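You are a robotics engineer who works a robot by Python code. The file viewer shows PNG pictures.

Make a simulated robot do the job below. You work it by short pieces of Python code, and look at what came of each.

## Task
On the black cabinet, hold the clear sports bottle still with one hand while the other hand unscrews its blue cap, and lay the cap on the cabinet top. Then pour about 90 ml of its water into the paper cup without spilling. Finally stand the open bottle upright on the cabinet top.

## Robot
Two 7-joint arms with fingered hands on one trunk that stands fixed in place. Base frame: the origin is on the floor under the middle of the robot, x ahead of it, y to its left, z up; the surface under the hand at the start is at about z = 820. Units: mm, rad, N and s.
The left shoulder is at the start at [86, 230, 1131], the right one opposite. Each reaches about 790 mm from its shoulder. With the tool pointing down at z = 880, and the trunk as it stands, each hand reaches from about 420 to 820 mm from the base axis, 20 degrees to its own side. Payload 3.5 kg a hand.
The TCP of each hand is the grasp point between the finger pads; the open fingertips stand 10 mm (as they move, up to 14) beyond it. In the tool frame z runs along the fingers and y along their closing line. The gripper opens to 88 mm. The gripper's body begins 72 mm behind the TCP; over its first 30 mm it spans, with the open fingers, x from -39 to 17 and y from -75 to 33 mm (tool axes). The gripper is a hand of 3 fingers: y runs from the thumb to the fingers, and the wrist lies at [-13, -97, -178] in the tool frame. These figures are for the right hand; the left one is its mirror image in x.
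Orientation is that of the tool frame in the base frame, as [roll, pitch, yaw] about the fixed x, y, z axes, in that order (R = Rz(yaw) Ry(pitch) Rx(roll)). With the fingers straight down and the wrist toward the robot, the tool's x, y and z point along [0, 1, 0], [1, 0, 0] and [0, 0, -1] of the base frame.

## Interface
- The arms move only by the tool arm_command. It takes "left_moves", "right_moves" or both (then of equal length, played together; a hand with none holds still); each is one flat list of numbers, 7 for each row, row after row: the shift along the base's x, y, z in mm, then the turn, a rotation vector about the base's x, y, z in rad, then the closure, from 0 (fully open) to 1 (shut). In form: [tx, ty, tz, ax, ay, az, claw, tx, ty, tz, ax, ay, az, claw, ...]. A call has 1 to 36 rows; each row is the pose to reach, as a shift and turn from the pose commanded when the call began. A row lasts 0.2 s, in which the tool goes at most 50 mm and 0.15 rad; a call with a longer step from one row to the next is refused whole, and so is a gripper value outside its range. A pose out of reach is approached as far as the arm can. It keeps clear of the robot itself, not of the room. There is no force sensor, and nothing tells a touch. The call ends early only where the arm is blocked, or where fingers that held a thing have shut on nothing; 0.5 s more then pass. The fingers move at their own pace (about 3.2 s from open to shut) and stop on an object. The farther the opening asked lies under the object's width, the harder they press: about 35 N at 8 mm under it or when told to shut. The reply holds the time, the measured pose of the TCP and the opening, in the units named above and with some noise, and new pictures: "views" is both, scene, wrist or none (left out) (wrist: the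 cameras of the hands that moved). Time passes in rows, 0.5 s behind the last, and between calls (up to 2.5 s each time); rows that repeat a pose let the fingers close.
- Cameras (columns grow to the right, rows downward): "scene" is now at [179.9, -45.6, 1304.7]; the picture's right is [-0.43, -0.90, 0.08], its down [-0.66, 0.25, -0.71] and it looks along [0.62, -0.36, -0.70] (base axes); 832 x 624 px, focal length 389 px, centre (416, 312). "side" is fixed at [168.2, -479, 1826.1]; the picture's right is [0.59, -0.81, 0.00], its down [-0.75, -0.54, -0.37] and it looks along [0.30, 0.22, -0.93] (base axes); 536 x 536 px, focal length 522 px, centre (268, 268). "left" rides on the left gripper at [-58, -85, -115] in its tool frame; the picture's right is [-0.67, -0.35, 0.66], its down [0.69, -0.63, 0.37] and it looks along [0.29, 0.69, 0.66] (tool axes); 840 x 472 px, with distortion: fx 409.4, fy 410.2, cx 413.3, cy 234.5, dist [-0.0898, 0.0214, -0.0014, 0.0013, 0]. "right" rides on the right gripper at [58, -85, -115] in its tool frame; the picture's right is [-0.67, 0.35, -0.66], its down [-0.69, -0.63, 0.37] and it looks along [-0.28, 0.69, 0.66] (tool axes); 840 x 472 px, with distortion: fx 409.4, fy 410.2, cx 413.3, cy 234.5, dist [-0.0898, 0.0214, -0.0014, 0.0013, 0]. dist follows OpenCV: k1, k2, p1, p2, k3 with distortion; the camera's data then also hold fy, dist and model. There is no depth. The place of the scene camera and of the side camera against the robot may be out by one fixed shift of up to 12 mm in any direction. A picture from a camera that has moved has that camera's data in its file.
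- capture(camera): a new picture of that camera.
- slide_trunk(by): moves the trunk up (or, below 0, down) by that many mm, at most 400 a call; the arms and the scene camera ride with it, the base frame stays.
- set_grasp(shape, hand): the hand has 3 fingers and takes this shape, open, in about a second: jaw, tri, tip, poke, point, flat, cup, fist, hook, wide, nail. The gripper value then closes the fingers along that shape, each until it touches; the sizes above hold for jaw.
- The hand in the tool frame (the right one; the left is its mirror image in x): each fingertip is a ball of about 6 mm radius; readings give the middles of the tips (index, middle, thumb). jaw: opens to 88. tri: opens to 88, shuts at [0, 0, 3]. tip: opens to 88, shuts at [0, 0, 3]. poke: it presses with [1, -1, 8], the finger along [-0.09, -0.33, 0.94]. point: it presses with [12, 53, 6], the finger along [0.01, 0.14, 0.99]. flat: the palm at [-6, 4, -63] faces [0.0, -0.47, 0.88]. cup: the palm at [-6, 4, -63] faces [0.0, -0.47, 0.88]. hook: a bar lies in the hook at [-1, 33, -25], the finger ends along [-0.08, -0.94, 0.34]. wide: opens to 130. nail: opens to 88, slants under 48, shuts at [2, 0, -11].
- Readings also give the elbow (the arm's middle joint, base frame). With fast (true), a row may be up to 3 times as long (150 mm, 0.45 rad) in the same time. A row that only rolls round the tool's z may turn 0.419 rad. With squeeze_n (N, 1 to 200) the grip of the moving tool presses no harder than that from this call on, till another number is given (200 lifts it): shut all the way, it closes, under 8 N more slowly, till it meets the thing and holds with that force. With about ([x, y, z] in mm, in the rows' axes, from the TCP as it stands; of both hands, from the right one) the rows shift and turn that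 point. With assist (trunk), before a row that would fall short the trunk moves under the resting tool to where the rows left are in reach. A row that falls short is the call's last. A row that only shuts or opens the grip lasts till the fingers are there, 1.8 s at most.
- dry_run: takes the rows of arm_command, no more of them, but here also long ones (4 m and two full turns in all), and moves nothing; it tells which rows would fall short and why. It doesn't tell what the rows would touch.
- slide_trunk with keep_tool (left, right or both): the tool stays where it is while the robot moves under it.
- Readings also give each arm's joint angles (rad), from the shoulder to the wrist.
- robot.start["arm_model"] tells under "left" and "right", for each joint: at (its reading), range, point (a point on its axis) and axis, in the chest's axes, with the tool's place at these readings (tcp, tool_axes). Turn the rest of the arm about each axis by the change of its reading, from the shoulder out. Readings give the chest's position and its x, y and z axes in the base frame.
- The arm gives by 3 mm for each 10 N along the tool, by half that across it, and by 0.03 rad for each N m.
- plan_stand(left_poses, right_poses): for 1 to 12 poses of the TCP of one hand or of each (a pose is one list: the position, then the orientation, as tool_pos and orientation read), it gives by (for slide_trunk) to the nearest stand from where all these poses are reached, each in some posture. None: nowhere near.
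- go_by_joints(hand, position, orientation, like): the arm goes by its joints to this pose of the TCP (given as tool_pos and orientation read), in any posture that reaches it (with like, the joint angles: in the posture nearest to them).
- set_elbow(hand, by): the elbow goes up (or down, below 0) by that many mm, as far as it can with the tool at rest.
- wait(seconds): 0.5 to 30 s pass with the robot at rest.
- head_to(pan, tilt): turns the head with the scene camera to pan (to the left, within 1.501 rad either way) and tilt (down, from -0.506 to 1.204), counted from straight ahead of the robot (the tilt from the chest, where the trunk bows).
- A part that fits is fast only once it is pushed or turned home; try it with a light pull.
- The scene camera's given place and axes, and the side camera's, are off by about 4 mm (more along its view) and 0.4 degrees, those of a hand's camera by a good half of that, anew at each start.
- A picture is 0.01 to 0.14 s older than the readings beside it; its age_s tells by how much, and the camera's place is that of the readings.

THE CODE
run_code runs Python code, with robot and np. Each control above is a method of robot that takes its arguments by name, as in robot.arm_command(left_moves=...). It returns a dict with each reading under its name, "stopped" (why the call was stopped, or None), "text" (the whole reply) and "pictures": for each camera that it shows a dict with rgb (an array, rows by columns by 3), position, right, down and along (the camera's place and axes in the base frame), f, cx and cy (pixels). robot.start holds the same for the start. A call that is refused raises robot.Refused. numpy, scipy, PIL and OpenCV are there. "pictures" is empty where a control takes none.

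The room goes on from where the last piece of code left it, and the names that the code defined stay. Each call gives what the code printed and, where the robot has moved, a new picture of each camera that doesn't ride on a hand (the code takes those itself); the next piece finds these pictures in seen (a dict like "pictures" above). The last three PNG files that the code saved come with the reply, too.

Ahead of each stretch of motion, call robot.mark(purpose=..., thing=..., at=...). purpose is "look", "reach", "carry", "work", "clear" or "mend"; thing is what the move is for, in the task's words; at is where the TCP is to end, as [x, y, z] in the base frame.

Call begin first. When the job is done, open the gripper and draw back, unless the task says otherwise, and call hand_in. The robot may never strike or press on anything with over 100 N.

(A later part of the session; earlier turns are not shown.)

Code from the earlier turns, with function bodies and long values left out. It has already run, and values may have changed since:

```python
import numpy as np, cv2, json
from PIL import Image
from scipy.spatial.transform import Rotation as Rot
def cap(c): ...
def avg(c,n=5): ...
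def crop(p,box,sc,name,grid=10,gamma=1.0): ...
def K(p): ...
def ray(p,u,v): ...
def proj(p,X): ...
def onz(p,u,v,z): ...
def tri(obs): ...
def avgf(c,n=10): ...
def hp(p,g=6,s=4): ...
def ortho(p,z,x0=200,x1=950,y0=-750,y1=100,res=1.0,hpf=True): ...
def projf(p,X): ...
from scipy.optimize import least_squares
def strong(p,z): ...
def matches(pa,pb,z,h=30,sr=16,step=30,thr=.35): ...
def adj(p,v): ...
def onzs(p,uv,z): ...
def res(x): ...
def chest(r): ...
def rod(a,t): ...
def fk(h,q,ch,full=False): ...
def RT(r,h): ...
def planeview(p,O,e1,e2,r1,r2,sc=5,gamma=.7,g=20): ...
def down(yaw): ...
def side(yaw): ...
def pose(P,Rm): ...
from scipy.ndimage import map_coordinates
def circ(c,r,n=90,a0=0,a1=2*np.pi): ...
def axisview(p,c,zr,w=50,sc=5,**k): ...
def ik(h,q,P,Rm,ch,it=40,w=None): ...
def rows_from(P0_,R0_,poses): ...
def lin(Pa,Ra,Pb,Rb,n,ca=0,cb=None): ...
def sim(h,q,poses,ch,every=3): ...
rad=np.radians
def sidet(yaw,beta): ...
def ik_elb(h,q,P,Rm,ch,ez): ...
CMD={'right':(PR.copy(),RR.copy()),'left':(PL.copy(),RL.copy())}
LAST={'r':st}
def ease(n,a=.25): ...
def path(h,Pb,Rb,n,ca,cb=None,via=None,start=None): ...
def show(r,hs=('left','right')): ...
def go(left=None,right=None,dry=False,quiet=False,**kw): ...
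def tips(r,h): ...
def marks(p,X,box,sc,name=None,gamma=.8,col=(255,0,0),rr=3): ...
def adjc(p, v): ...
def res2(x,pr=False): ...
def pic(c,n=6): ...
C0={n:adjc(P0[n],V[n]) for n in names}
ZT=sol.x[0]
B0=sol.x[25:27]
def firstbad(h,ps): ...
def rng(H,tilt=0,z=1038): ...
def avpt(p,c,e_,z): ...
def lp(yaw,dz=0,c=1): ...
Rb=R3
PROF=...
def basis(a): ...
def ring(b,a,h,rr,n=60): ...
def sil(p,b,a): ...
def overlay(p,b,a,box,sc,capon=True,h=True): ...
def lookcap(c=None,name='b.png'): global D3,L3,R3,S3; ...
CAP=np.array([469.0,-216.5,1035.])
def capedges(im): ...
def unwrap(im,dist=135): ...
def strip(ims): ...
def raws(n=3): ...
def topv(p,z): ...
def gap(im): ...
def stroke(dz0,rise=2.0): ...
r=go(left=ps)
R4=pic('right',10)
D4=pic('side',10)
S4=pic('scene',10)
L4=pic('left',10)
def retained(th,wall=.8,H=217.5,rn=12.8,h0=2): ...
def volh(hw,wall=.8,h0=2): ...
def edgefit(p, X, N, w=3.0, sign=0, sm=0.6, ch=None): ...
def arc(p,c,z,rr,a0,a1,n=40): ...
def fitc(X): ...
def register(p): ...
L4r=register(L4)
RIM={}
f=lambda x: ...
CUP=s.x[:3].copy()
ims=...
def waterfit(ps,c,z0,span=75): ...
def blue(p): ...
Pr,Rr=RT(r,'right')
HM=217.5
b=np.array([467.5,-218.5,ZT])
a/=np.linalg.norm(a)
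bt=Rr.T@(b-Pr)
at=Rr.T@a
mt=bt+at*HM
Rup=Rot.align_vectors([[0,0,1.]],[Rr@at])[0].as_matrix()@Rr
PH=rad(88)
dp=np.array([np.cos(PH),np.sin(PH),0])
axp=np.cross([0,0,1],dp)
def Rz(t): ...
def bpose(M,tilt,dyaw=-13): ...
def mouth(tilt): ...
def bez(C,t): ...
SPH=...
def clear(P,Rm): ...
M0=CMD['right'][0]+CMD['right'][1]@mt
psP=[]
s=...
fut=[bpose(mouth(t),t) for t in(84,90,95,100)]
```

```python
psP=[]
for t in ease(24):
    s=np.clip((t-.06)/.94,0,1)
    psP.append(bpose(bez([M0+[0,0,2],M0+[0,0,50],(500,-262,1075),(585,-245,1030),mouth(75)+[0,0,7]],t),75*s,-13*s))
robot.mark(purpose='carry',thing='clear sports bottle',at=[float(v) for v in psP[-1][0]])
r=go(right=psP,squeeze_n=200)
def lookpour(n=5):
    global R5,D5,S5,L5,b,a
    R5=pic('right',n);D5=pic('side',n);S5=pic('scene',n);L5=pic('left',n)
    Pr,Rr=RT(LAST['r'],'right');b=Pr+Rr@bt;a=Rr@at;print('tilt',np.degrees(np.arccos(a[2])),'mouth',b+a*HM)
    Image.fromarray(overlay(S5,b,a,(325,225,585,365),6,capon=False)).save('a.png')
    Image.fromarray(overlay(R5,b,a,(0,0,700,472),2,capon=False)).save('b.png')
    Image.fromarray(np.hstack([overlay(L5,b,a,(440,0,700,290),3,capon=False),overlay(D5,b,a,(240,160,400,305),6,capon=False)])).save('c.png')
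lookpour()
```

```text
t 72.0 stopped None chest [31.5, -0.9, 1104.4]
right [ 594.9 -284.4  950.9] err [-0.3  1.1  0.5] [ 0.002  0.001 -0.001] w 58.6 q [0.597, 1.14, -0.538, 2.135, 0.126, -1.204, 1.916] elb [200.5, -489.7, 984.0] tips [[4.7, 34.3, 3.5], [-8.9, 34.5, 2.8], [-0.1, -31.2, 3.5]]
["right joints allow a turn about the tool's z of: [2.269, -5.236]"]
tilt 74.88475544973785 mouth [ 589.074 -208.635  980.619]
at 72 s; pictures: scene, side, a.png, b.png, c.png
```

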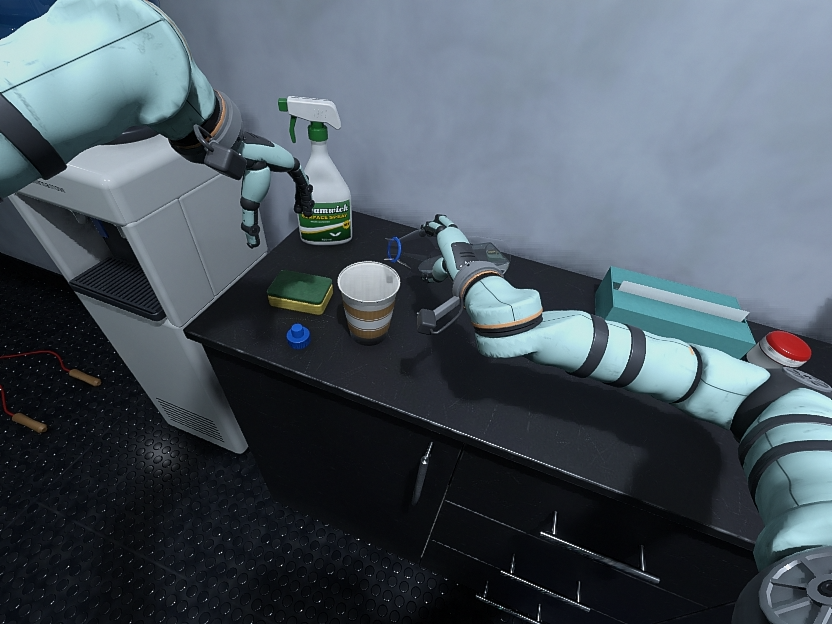

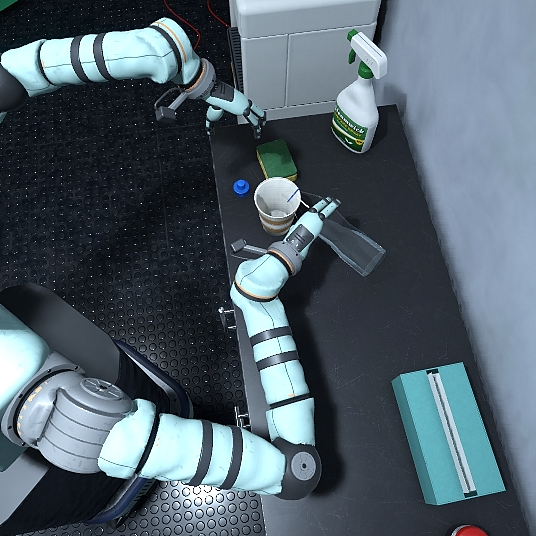

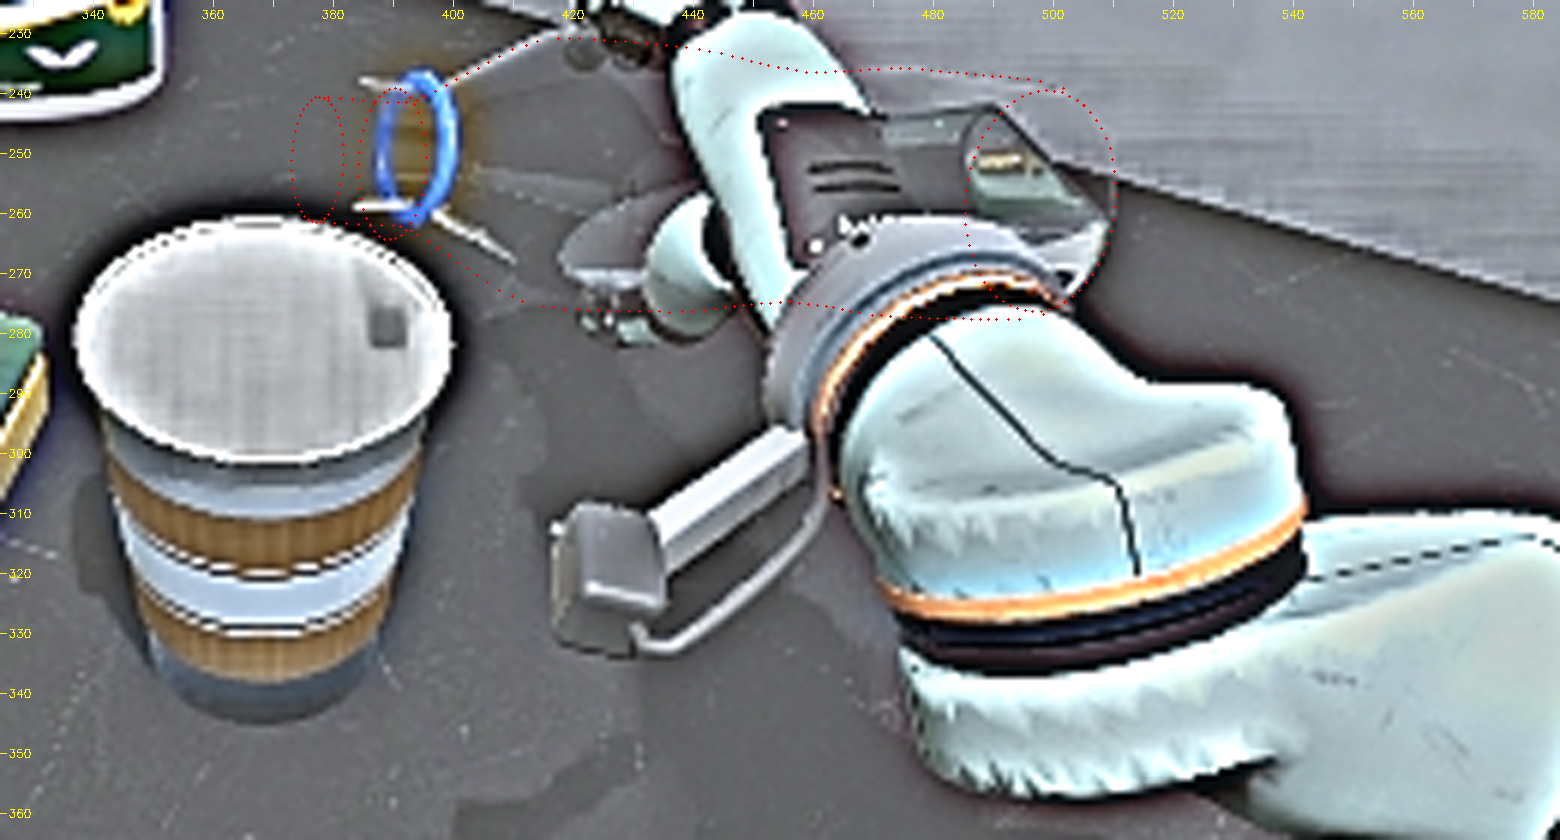

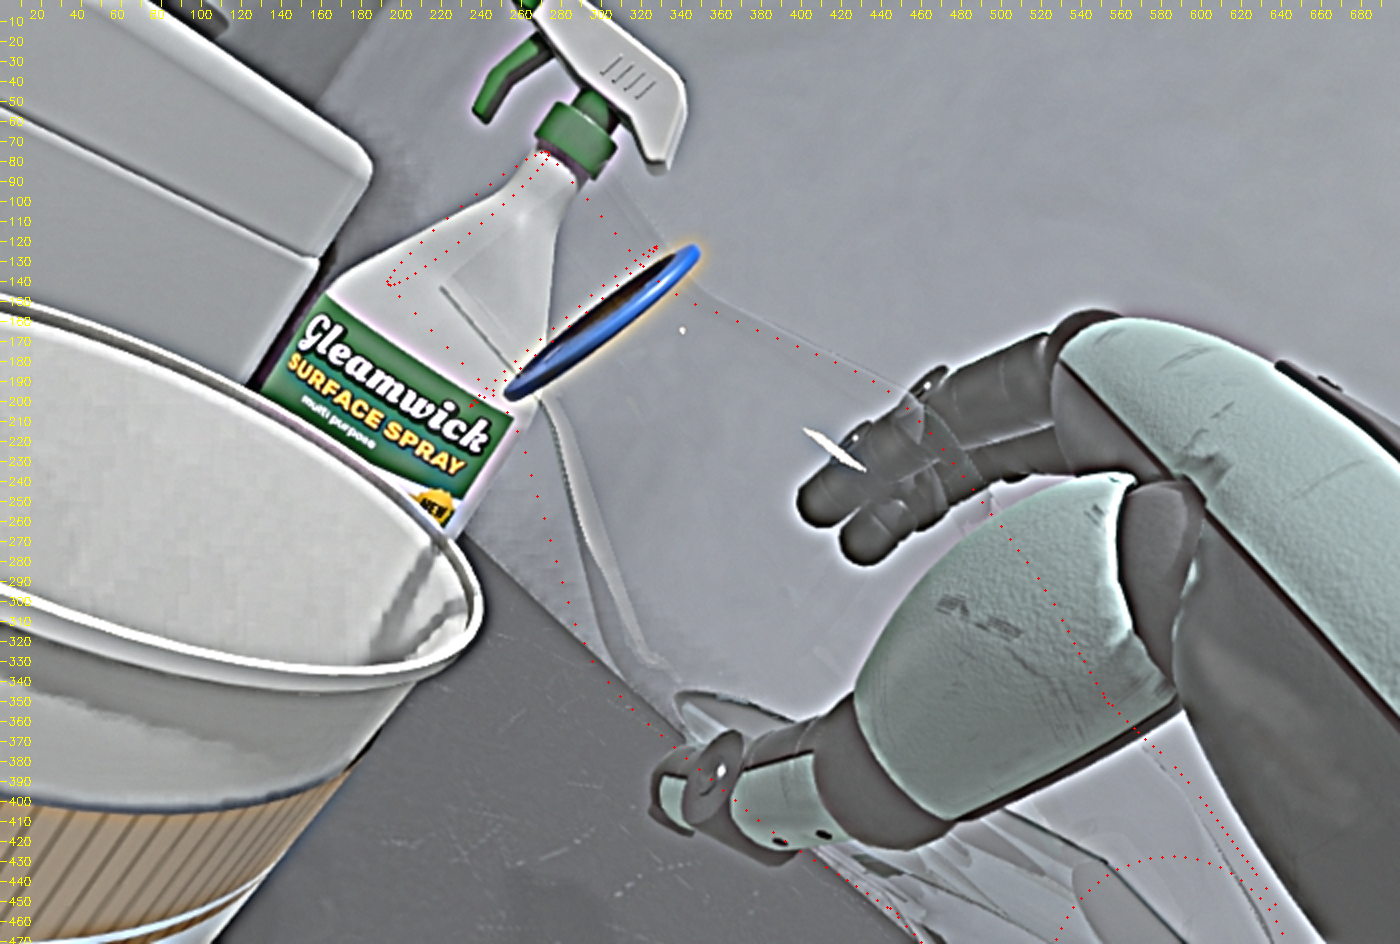

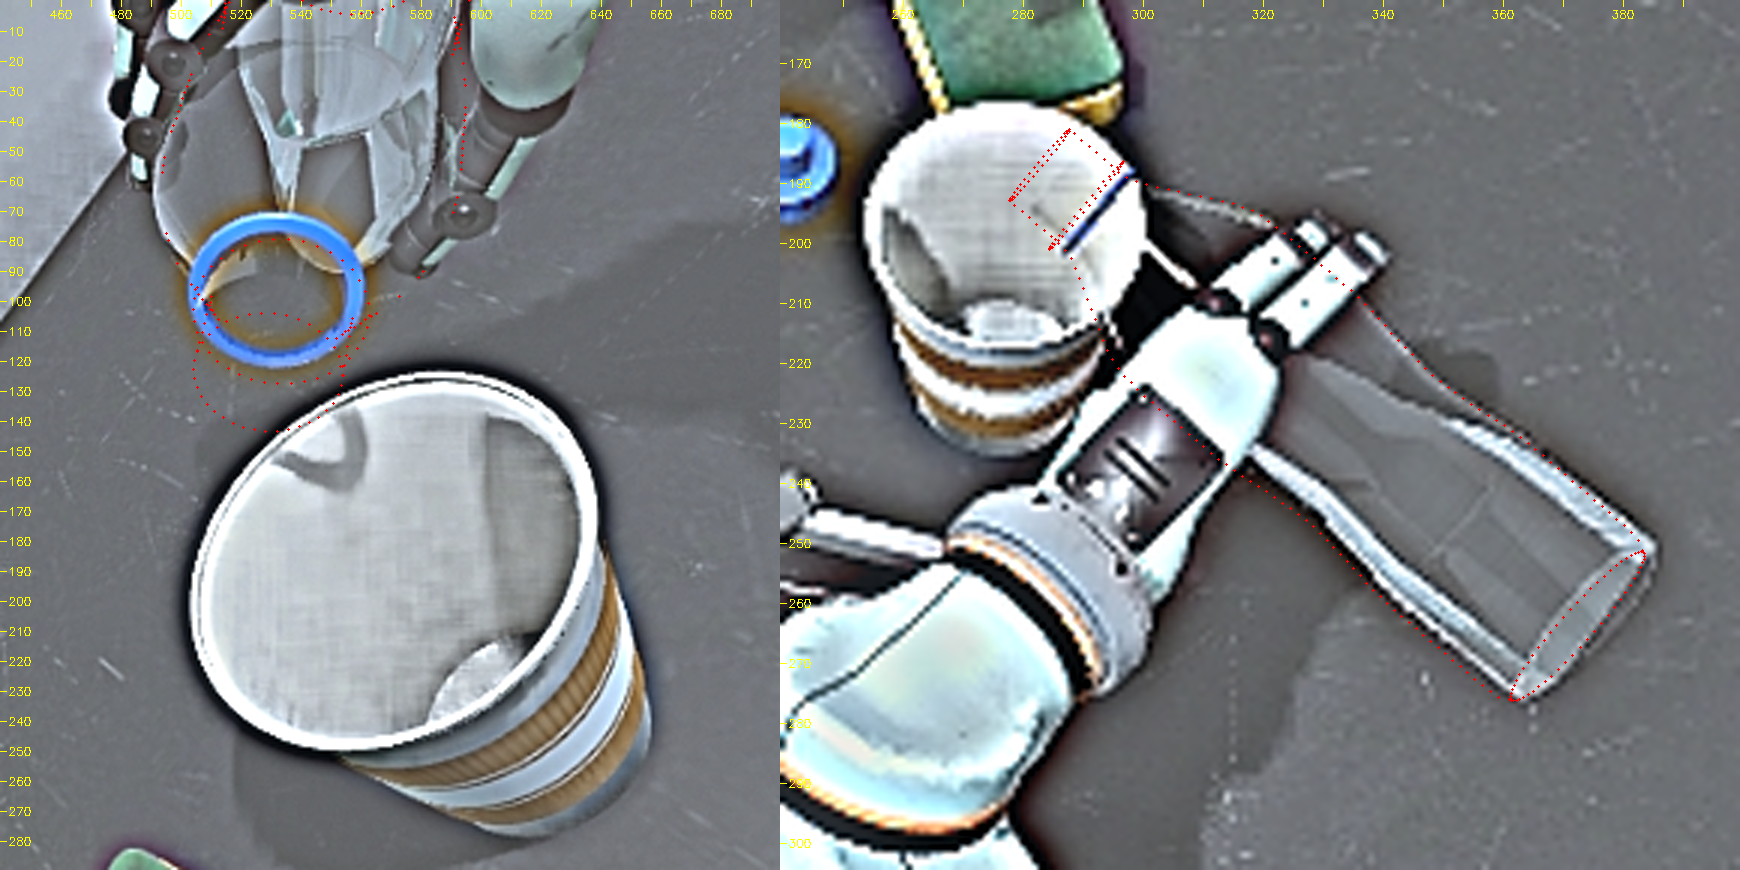

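```python
def pp(t): return bpose(mouth(t)+dp*4+[0,0,np.interp(t,[75,88],[7,0])],t)
robot.mark(purpose='work',thing='water into the paper cup',at=[float(v) for v in pp(94)[0]])
r=go(right=[pp(75+13*t) for t in ease(9)]);TILT=88
lookpour()
```

```text
t 74.0 stopped None chest [31.5, -0.9, 1104.8]
right [ 595.3 -282.5  954.7] err [0.  0.5 0.9] [-0.002  0.002 -0.003] w 44.8 q [0.668, 1.15, -0.621, 2.147, 0.131, -1.302, 1.766] elb [209.3, -490.4, 993.2] tips [[2.2, 31.6, 2.9], [-9.4, 32.0, 2.6], [2.2, -31.5, 1.3]]
["right joints allow a turn about the tool's z of: [2.269, -1.222]"]
tilt 88.10252181147821 mouth [ 589.863 -201.929  966.375]
at 75 s; pictures: scene, side, a.png, b.png, c.png
```

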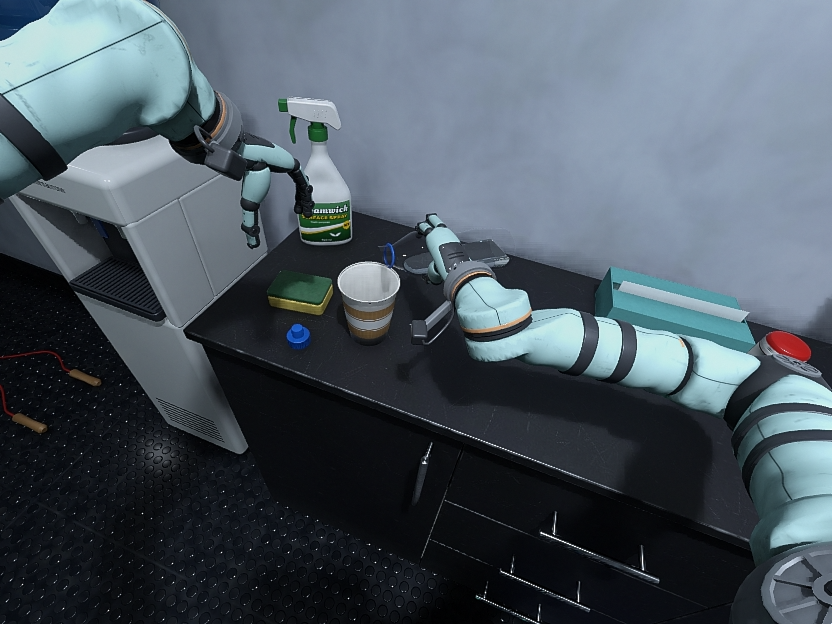

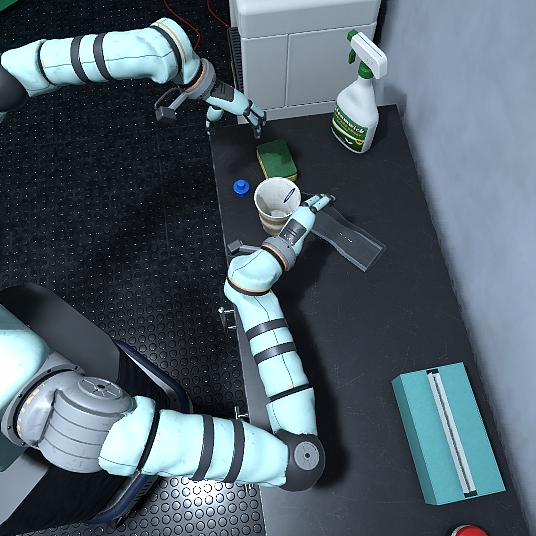

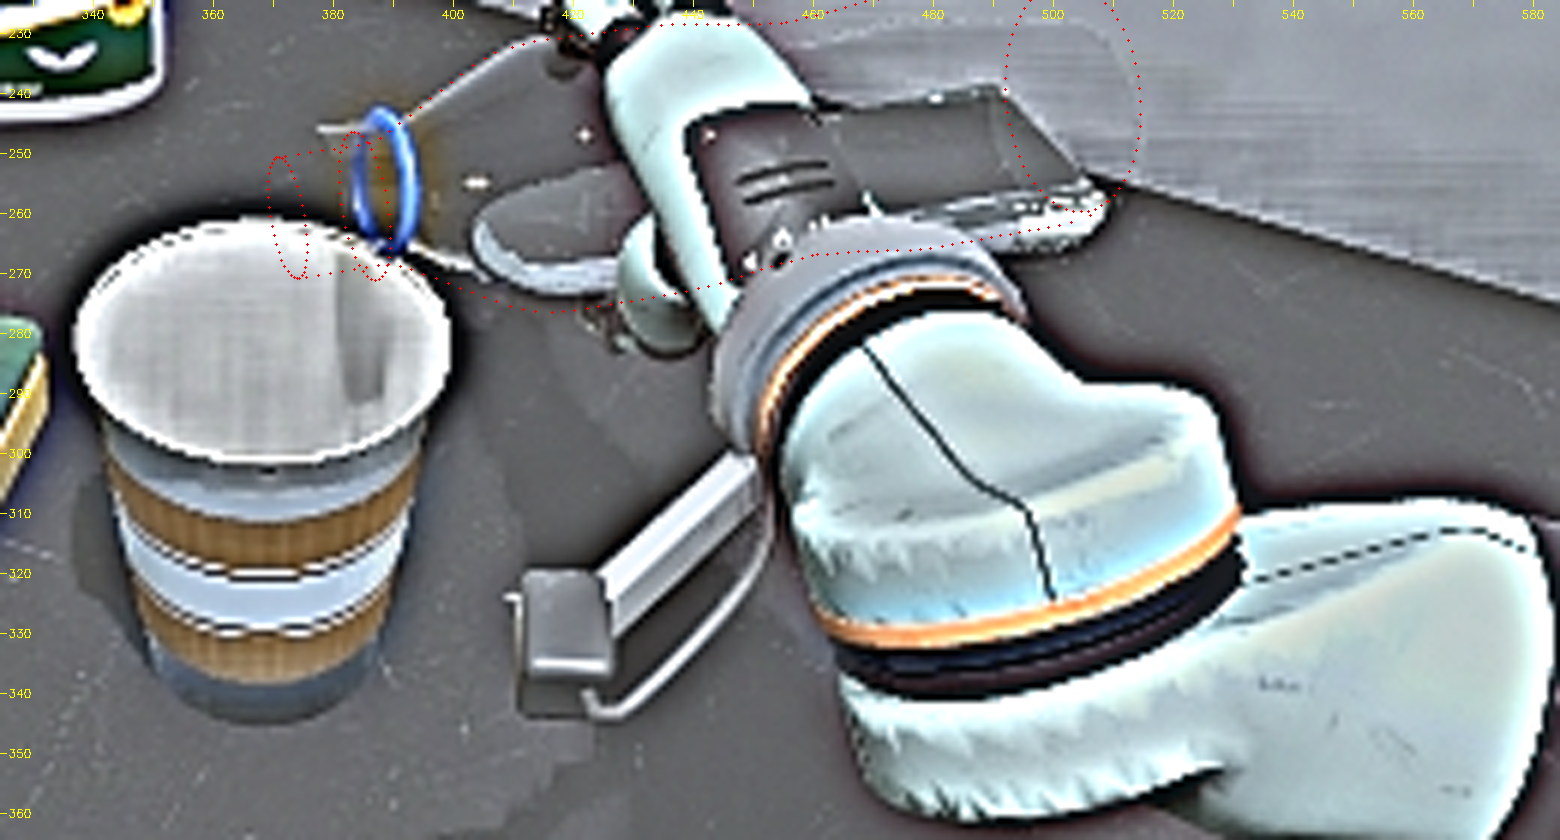

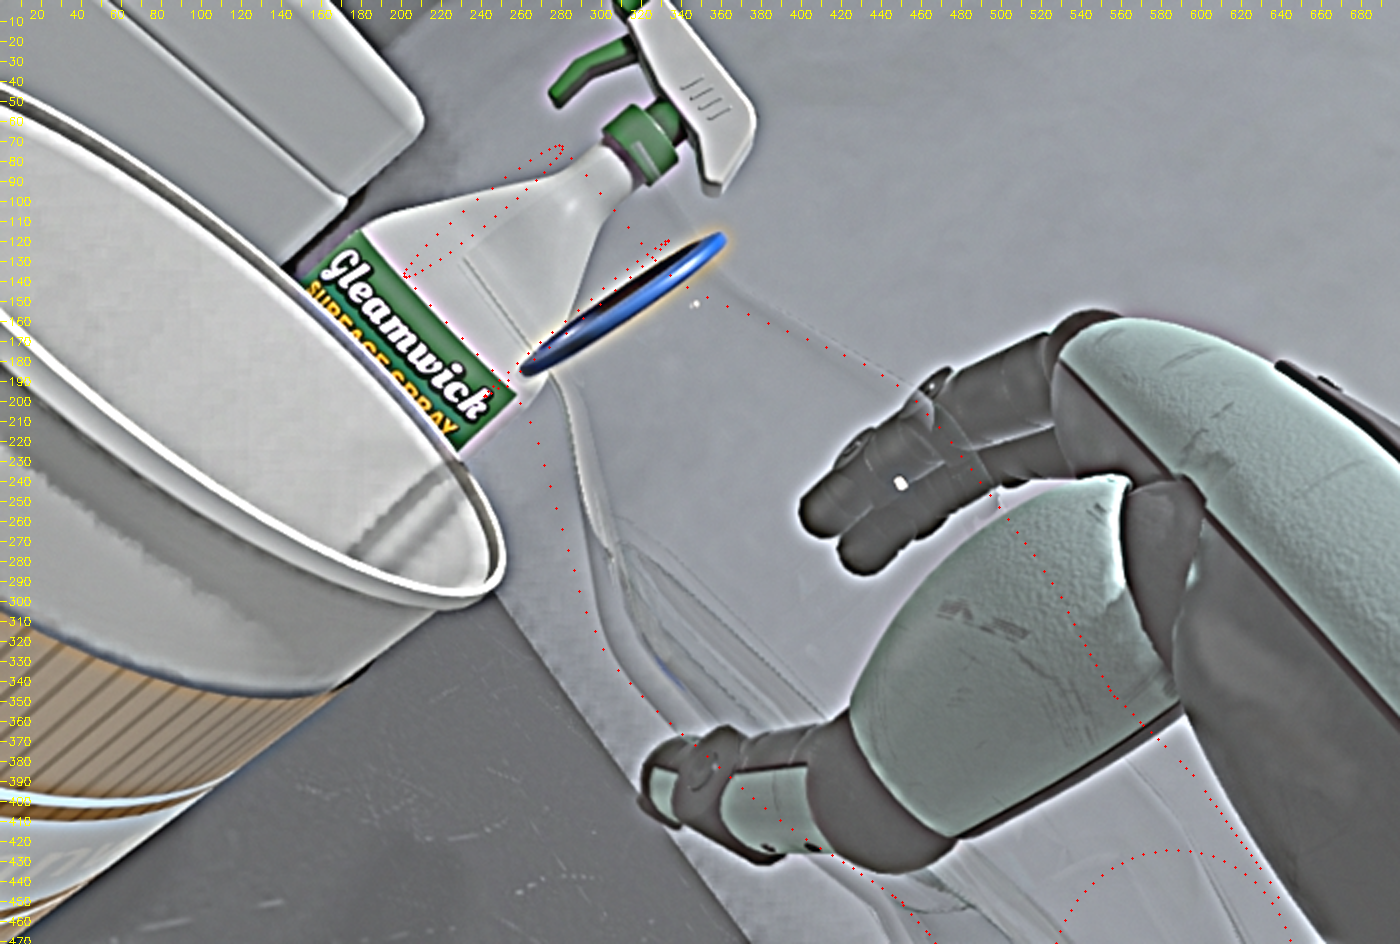

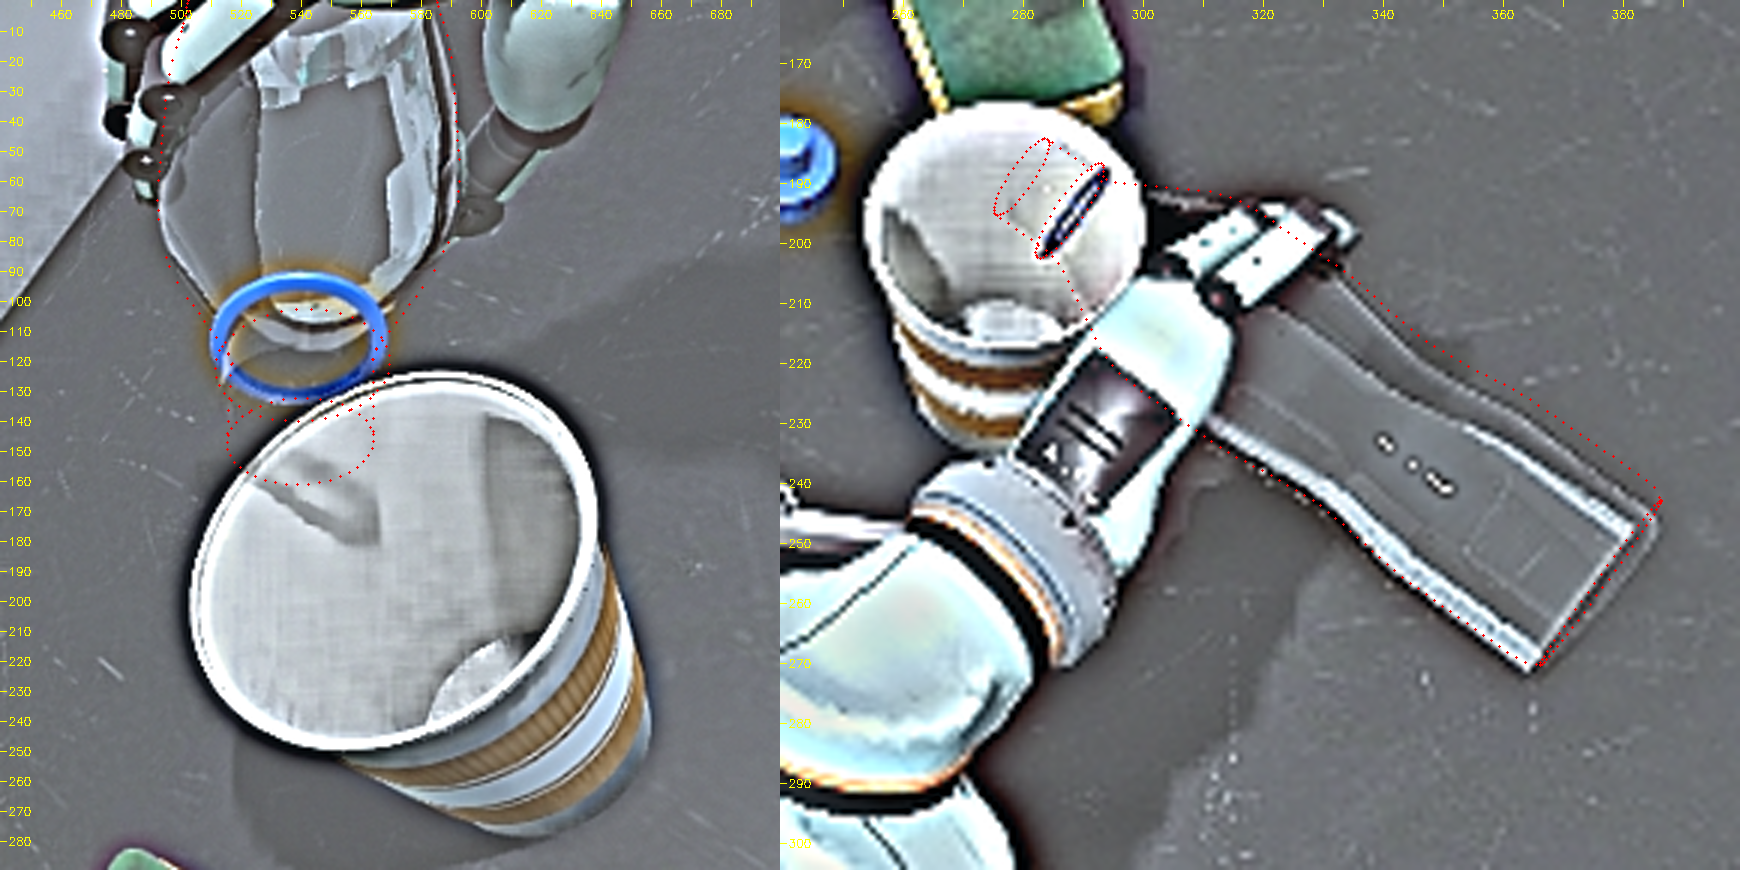

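```python
def ringc(p):
    m=(blue(p)>35).astype(np.uint8);u,v=projf(p,b+a*202)[0];n,lab,stt,cen=cv2.connectedComponentsWithStats(cv2.morphologyEx(m,cv2.MORPH_CLOSE,np.ones((3,3))))
    k=min([i for i in range(1,n) if stt[i,4]>25],key=lambda i:np.hypot(*(cen[i]-[u,v])))
    pts=cv2.convexHull(np.argwhere(lab==k)[:,::-1].astype(np.int32));(cu,cv_),_,_=cv2.minAreaRect(pts);return cu,cv_
print([ringc(p) for p in(R5,L5,S5)],tri([(p,*ringc(p)) for p in(R5,L5,S5)]),b+a*202)
def pp(t): return bpose(mouth(t)+dp*5+[0,0,-1],t)
def tip_to(t1,n,hold=0):
    global TILT,r
    r=go(right=[pp(TILT+(t1-TILT)*t) for t in np.arange(1,n+1)/n]+[pp(t1)]*hold);TILT=t1
    lookpour();print([ringc(p) for p in(R5,L5,S5)],tri([(p,*ringc(p)) for p in(R5,L5,S5)]),b+a*202)
tip_to(92.5,5)
```

```text
[(312.99993896484375, 151.5), (550.2333984375, 68.23296356201172), (389.0, 254.5)] (array([ 574.5, -223. ,  981.2]), [9.8, 12.8, 6.2]) [ 589.27  -217.41   965.862]
t 76.6 stopped None chest [31.4, -0.9, 1104.8]
right [ 595.9 -280.8  957. ] err [ 0.6  0.8 -0.4] [ 0.    -0.    -0.003] w 44.9 q [0.693, 1.148, -0.642, 2.152, 0.138, -1.333, 1.709] elb [218.2, -488.7, 996.7] tips [[2.2, 31.6, 2.9], [-9.9, 32.2, 2.5], [3.3, -31.7, 1.6]]
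["right joints allow a turn about the tool's z of: [2.269, -1.222]"]
tilt 92.47978132827177 mouth [ 590.426 -199.576  962.497]
[(312.3487854003906, 151.2633056640625), (550.0300903320312, 72.78999328613281), (387.0, 255.5)] (array([ 575.2, -221. ,  979.9]), [9.2, 12.7, 6.7]) [ 589.842 -215.051  963.168]
at 77 s; pictures: scene, side, a.png, b.png, c.png
```

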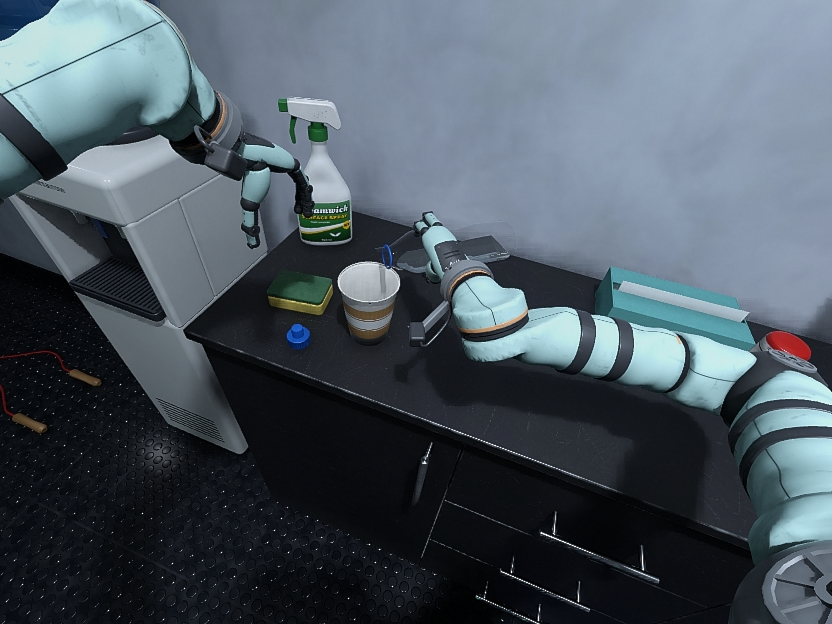

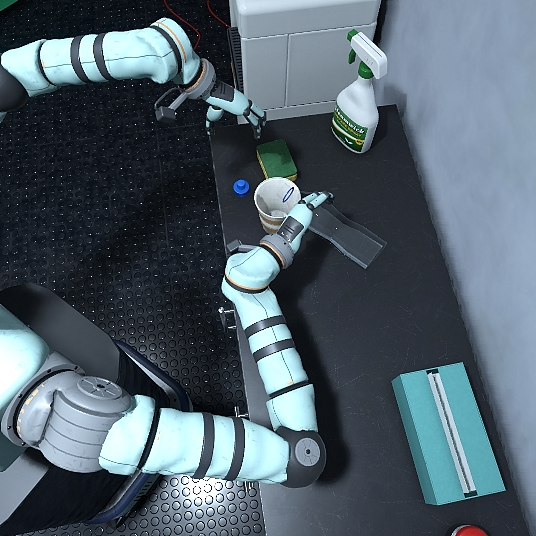

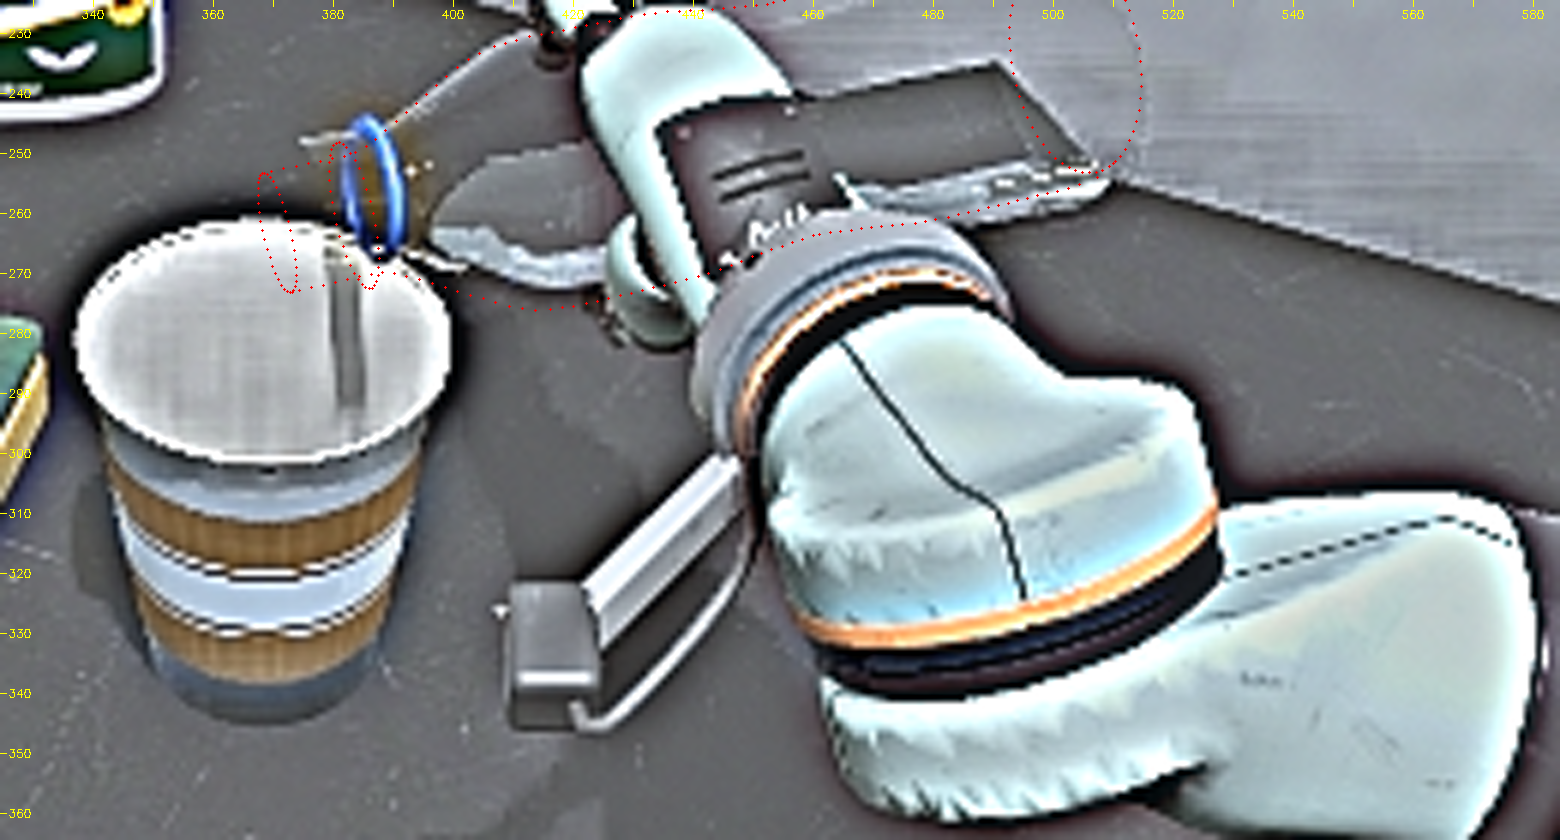

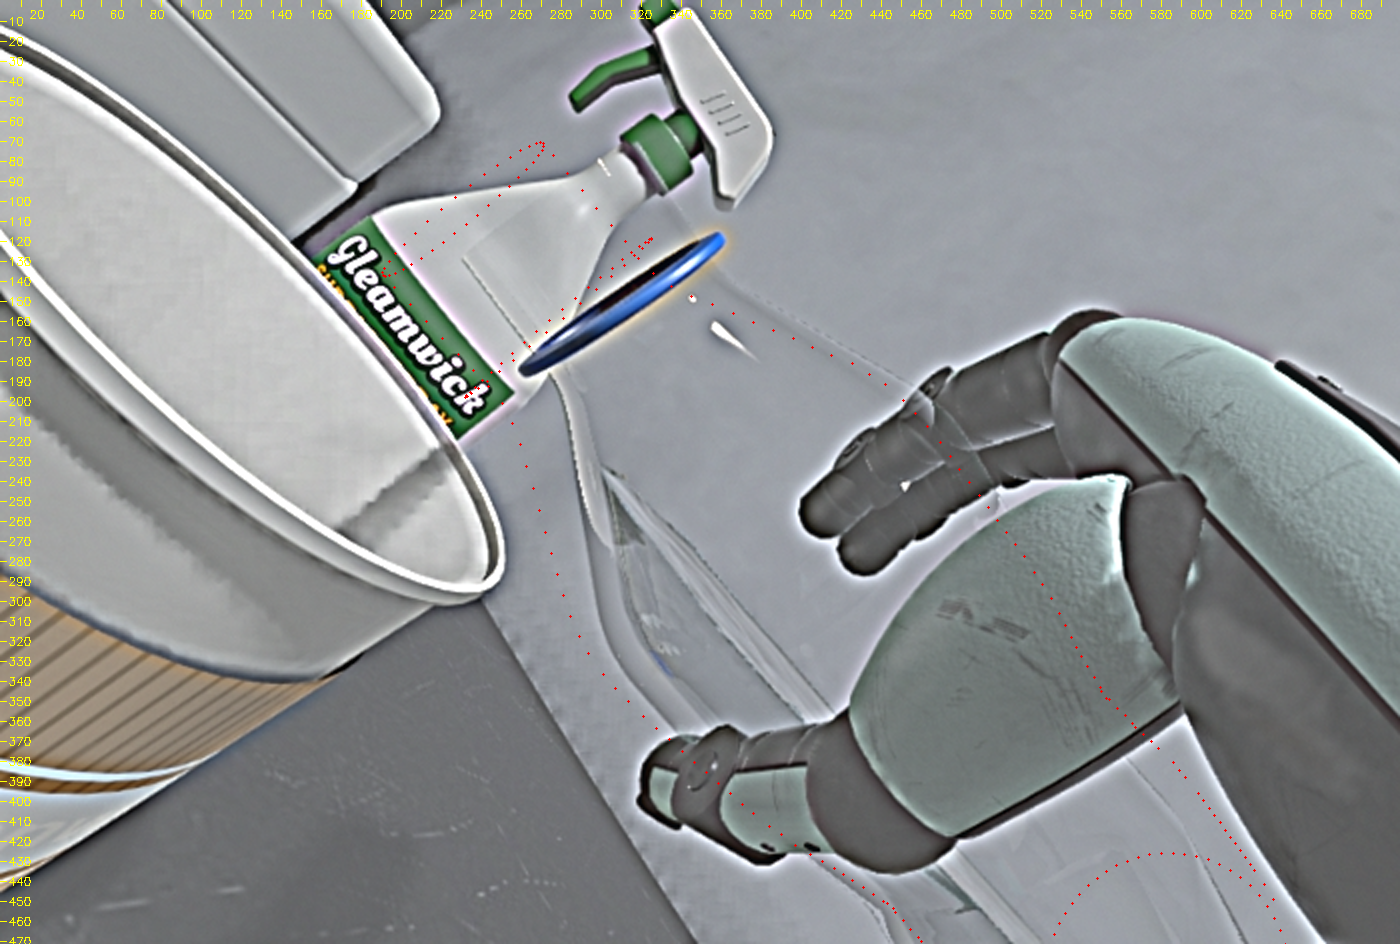

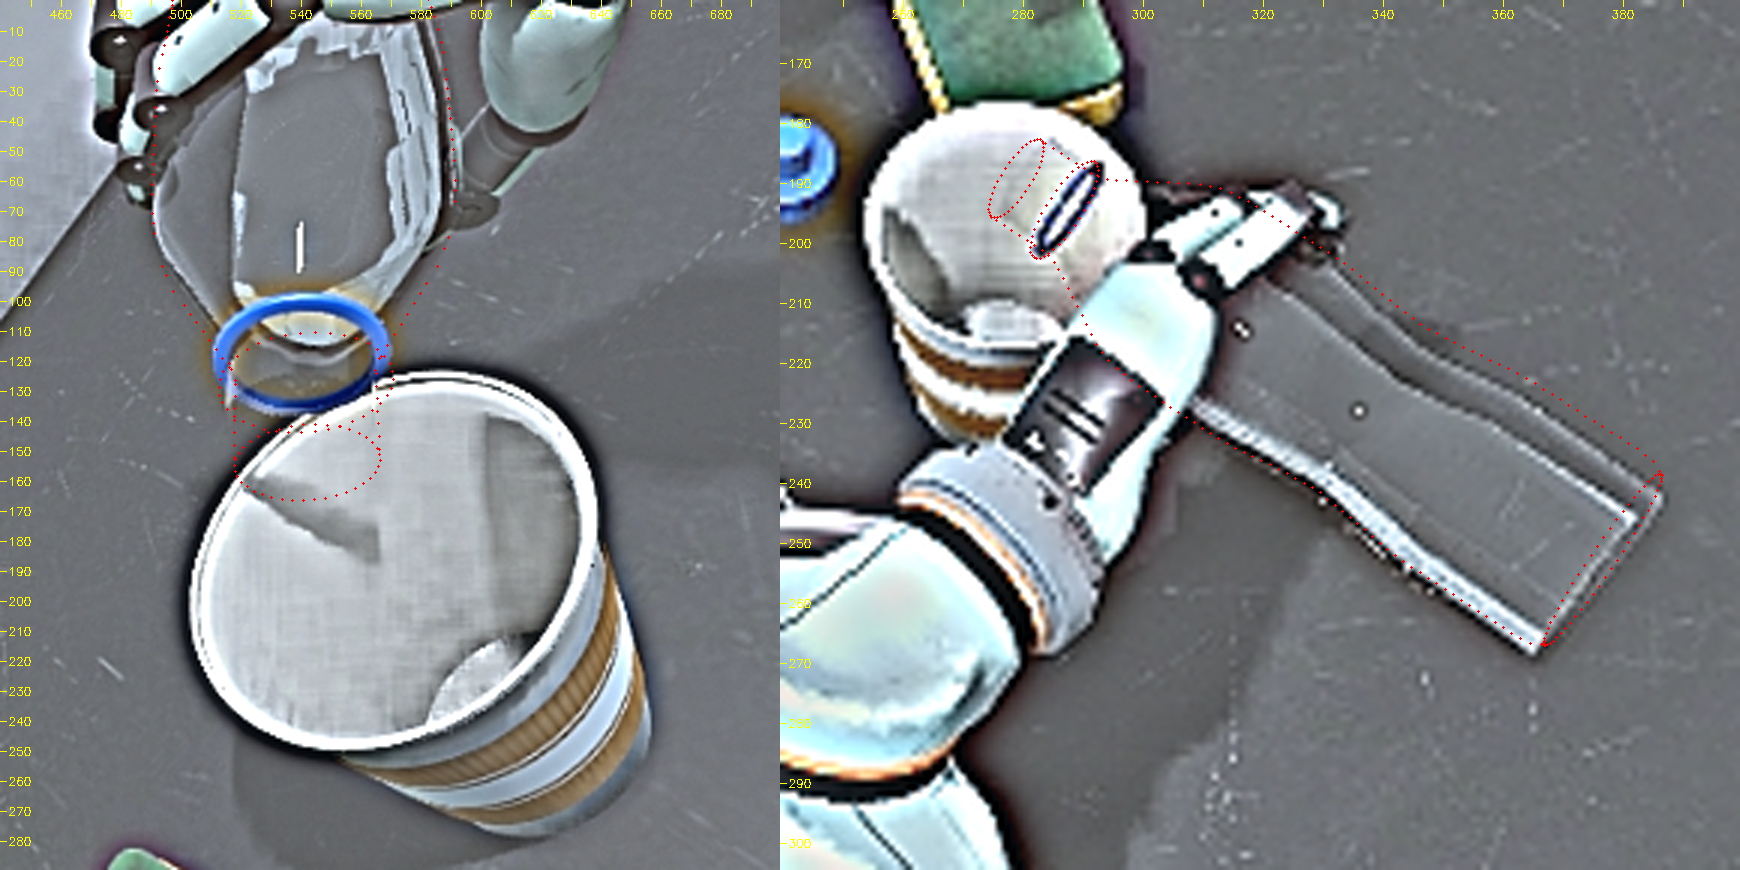

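```python
def rin(z): return 29.3+.126*(z-826)
def cupvol(z): h=z-826;return np.pi*(29.3**2*h+29.3*.126*h*h+.126**2*h**3/3)/1000
def cupc(p):
    uv,g=edgefit(p,*arc(p,CUP,CUP[2],45.2,0,354,60),w=3,sign=-1);ok=g>np.percentile(g,45);X=onzs(p,uv[ok],CUP[2])[:,:2]
    s=least_squares(lambda x:np.linalg.norm(X-x[:2],axis=1)-x[2],[*CUP[:2],45.2],loss='cauchy',f_scale=.2);return s.x
def wall(p,z0=815,z1=880,span=70):
    c=cupc(p);zs=np.arange(z1,z0,-.125)
    X=np.array([arc(p,c,z,rin(z),span,-span,560)[0] for z in zs]);uv=projf(p,X.reshape(-1,3)).reshape(len(zs),560,2).astype(np.float32)
    im=cv2.remap(np.clip(.5*p['f32']+.6*hp(p,5)['rgb'],0,255).astype(np.uint8),uv[...,0],uv[...,1],cv2.INTER_CUBIC).copy()
    for z in range(820,z1,5):
        y=int((z1-z)*8)
        for x in(0,180,275,370,550): cv2.line(im,(x,y),(x+10,y),(255,0,0),1)
        cv2.putText(im,'%d %dml'%(z,cupvol(z)),(12,y+4),0,.4,(255,0,0),1)
    return im
def level():
    Image.fromarray(np.hstack([wall(L4r),wall(L5),wall(D5)])).save('a.png')
tip_to(97.5,8,2);level()
```

```text
t 79.3 stopped None chest [31.5, -0.8, 1104.8]
right [ 595.  -280.1  961.4] err [-0.3  0.5 -2. ] [-0.003 -0.    -0.007] w 44.9 q [0.735, 1.159, -0.681, 2.161, 0.15, -1.375, 1.656] elb [221.6, -489.3, 1002.8] tips [[2.2, 31.6, 2.9], [-9.9, 32.2, 2.5], [3.3, -31.7, 1.6]]
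["right joints allow a turn about the tool's z of: [2.269, -1.222]"]
tilt 97.65616655677927 mouth [ 589.837 -198.691  959.567]
[(311.30767822265625, 152.46153259277344), (545.5941162109375, 73.9190444946289), (386.0240478515625, 255.4301300048828)] (array([ 577.5, -220.3,  979.2]), [10.2, 14.1, 6.4]) [ 589.2   -214.039  961.632]
at 85 s; pictures: scene, side, b.png, c.png, a.png
```

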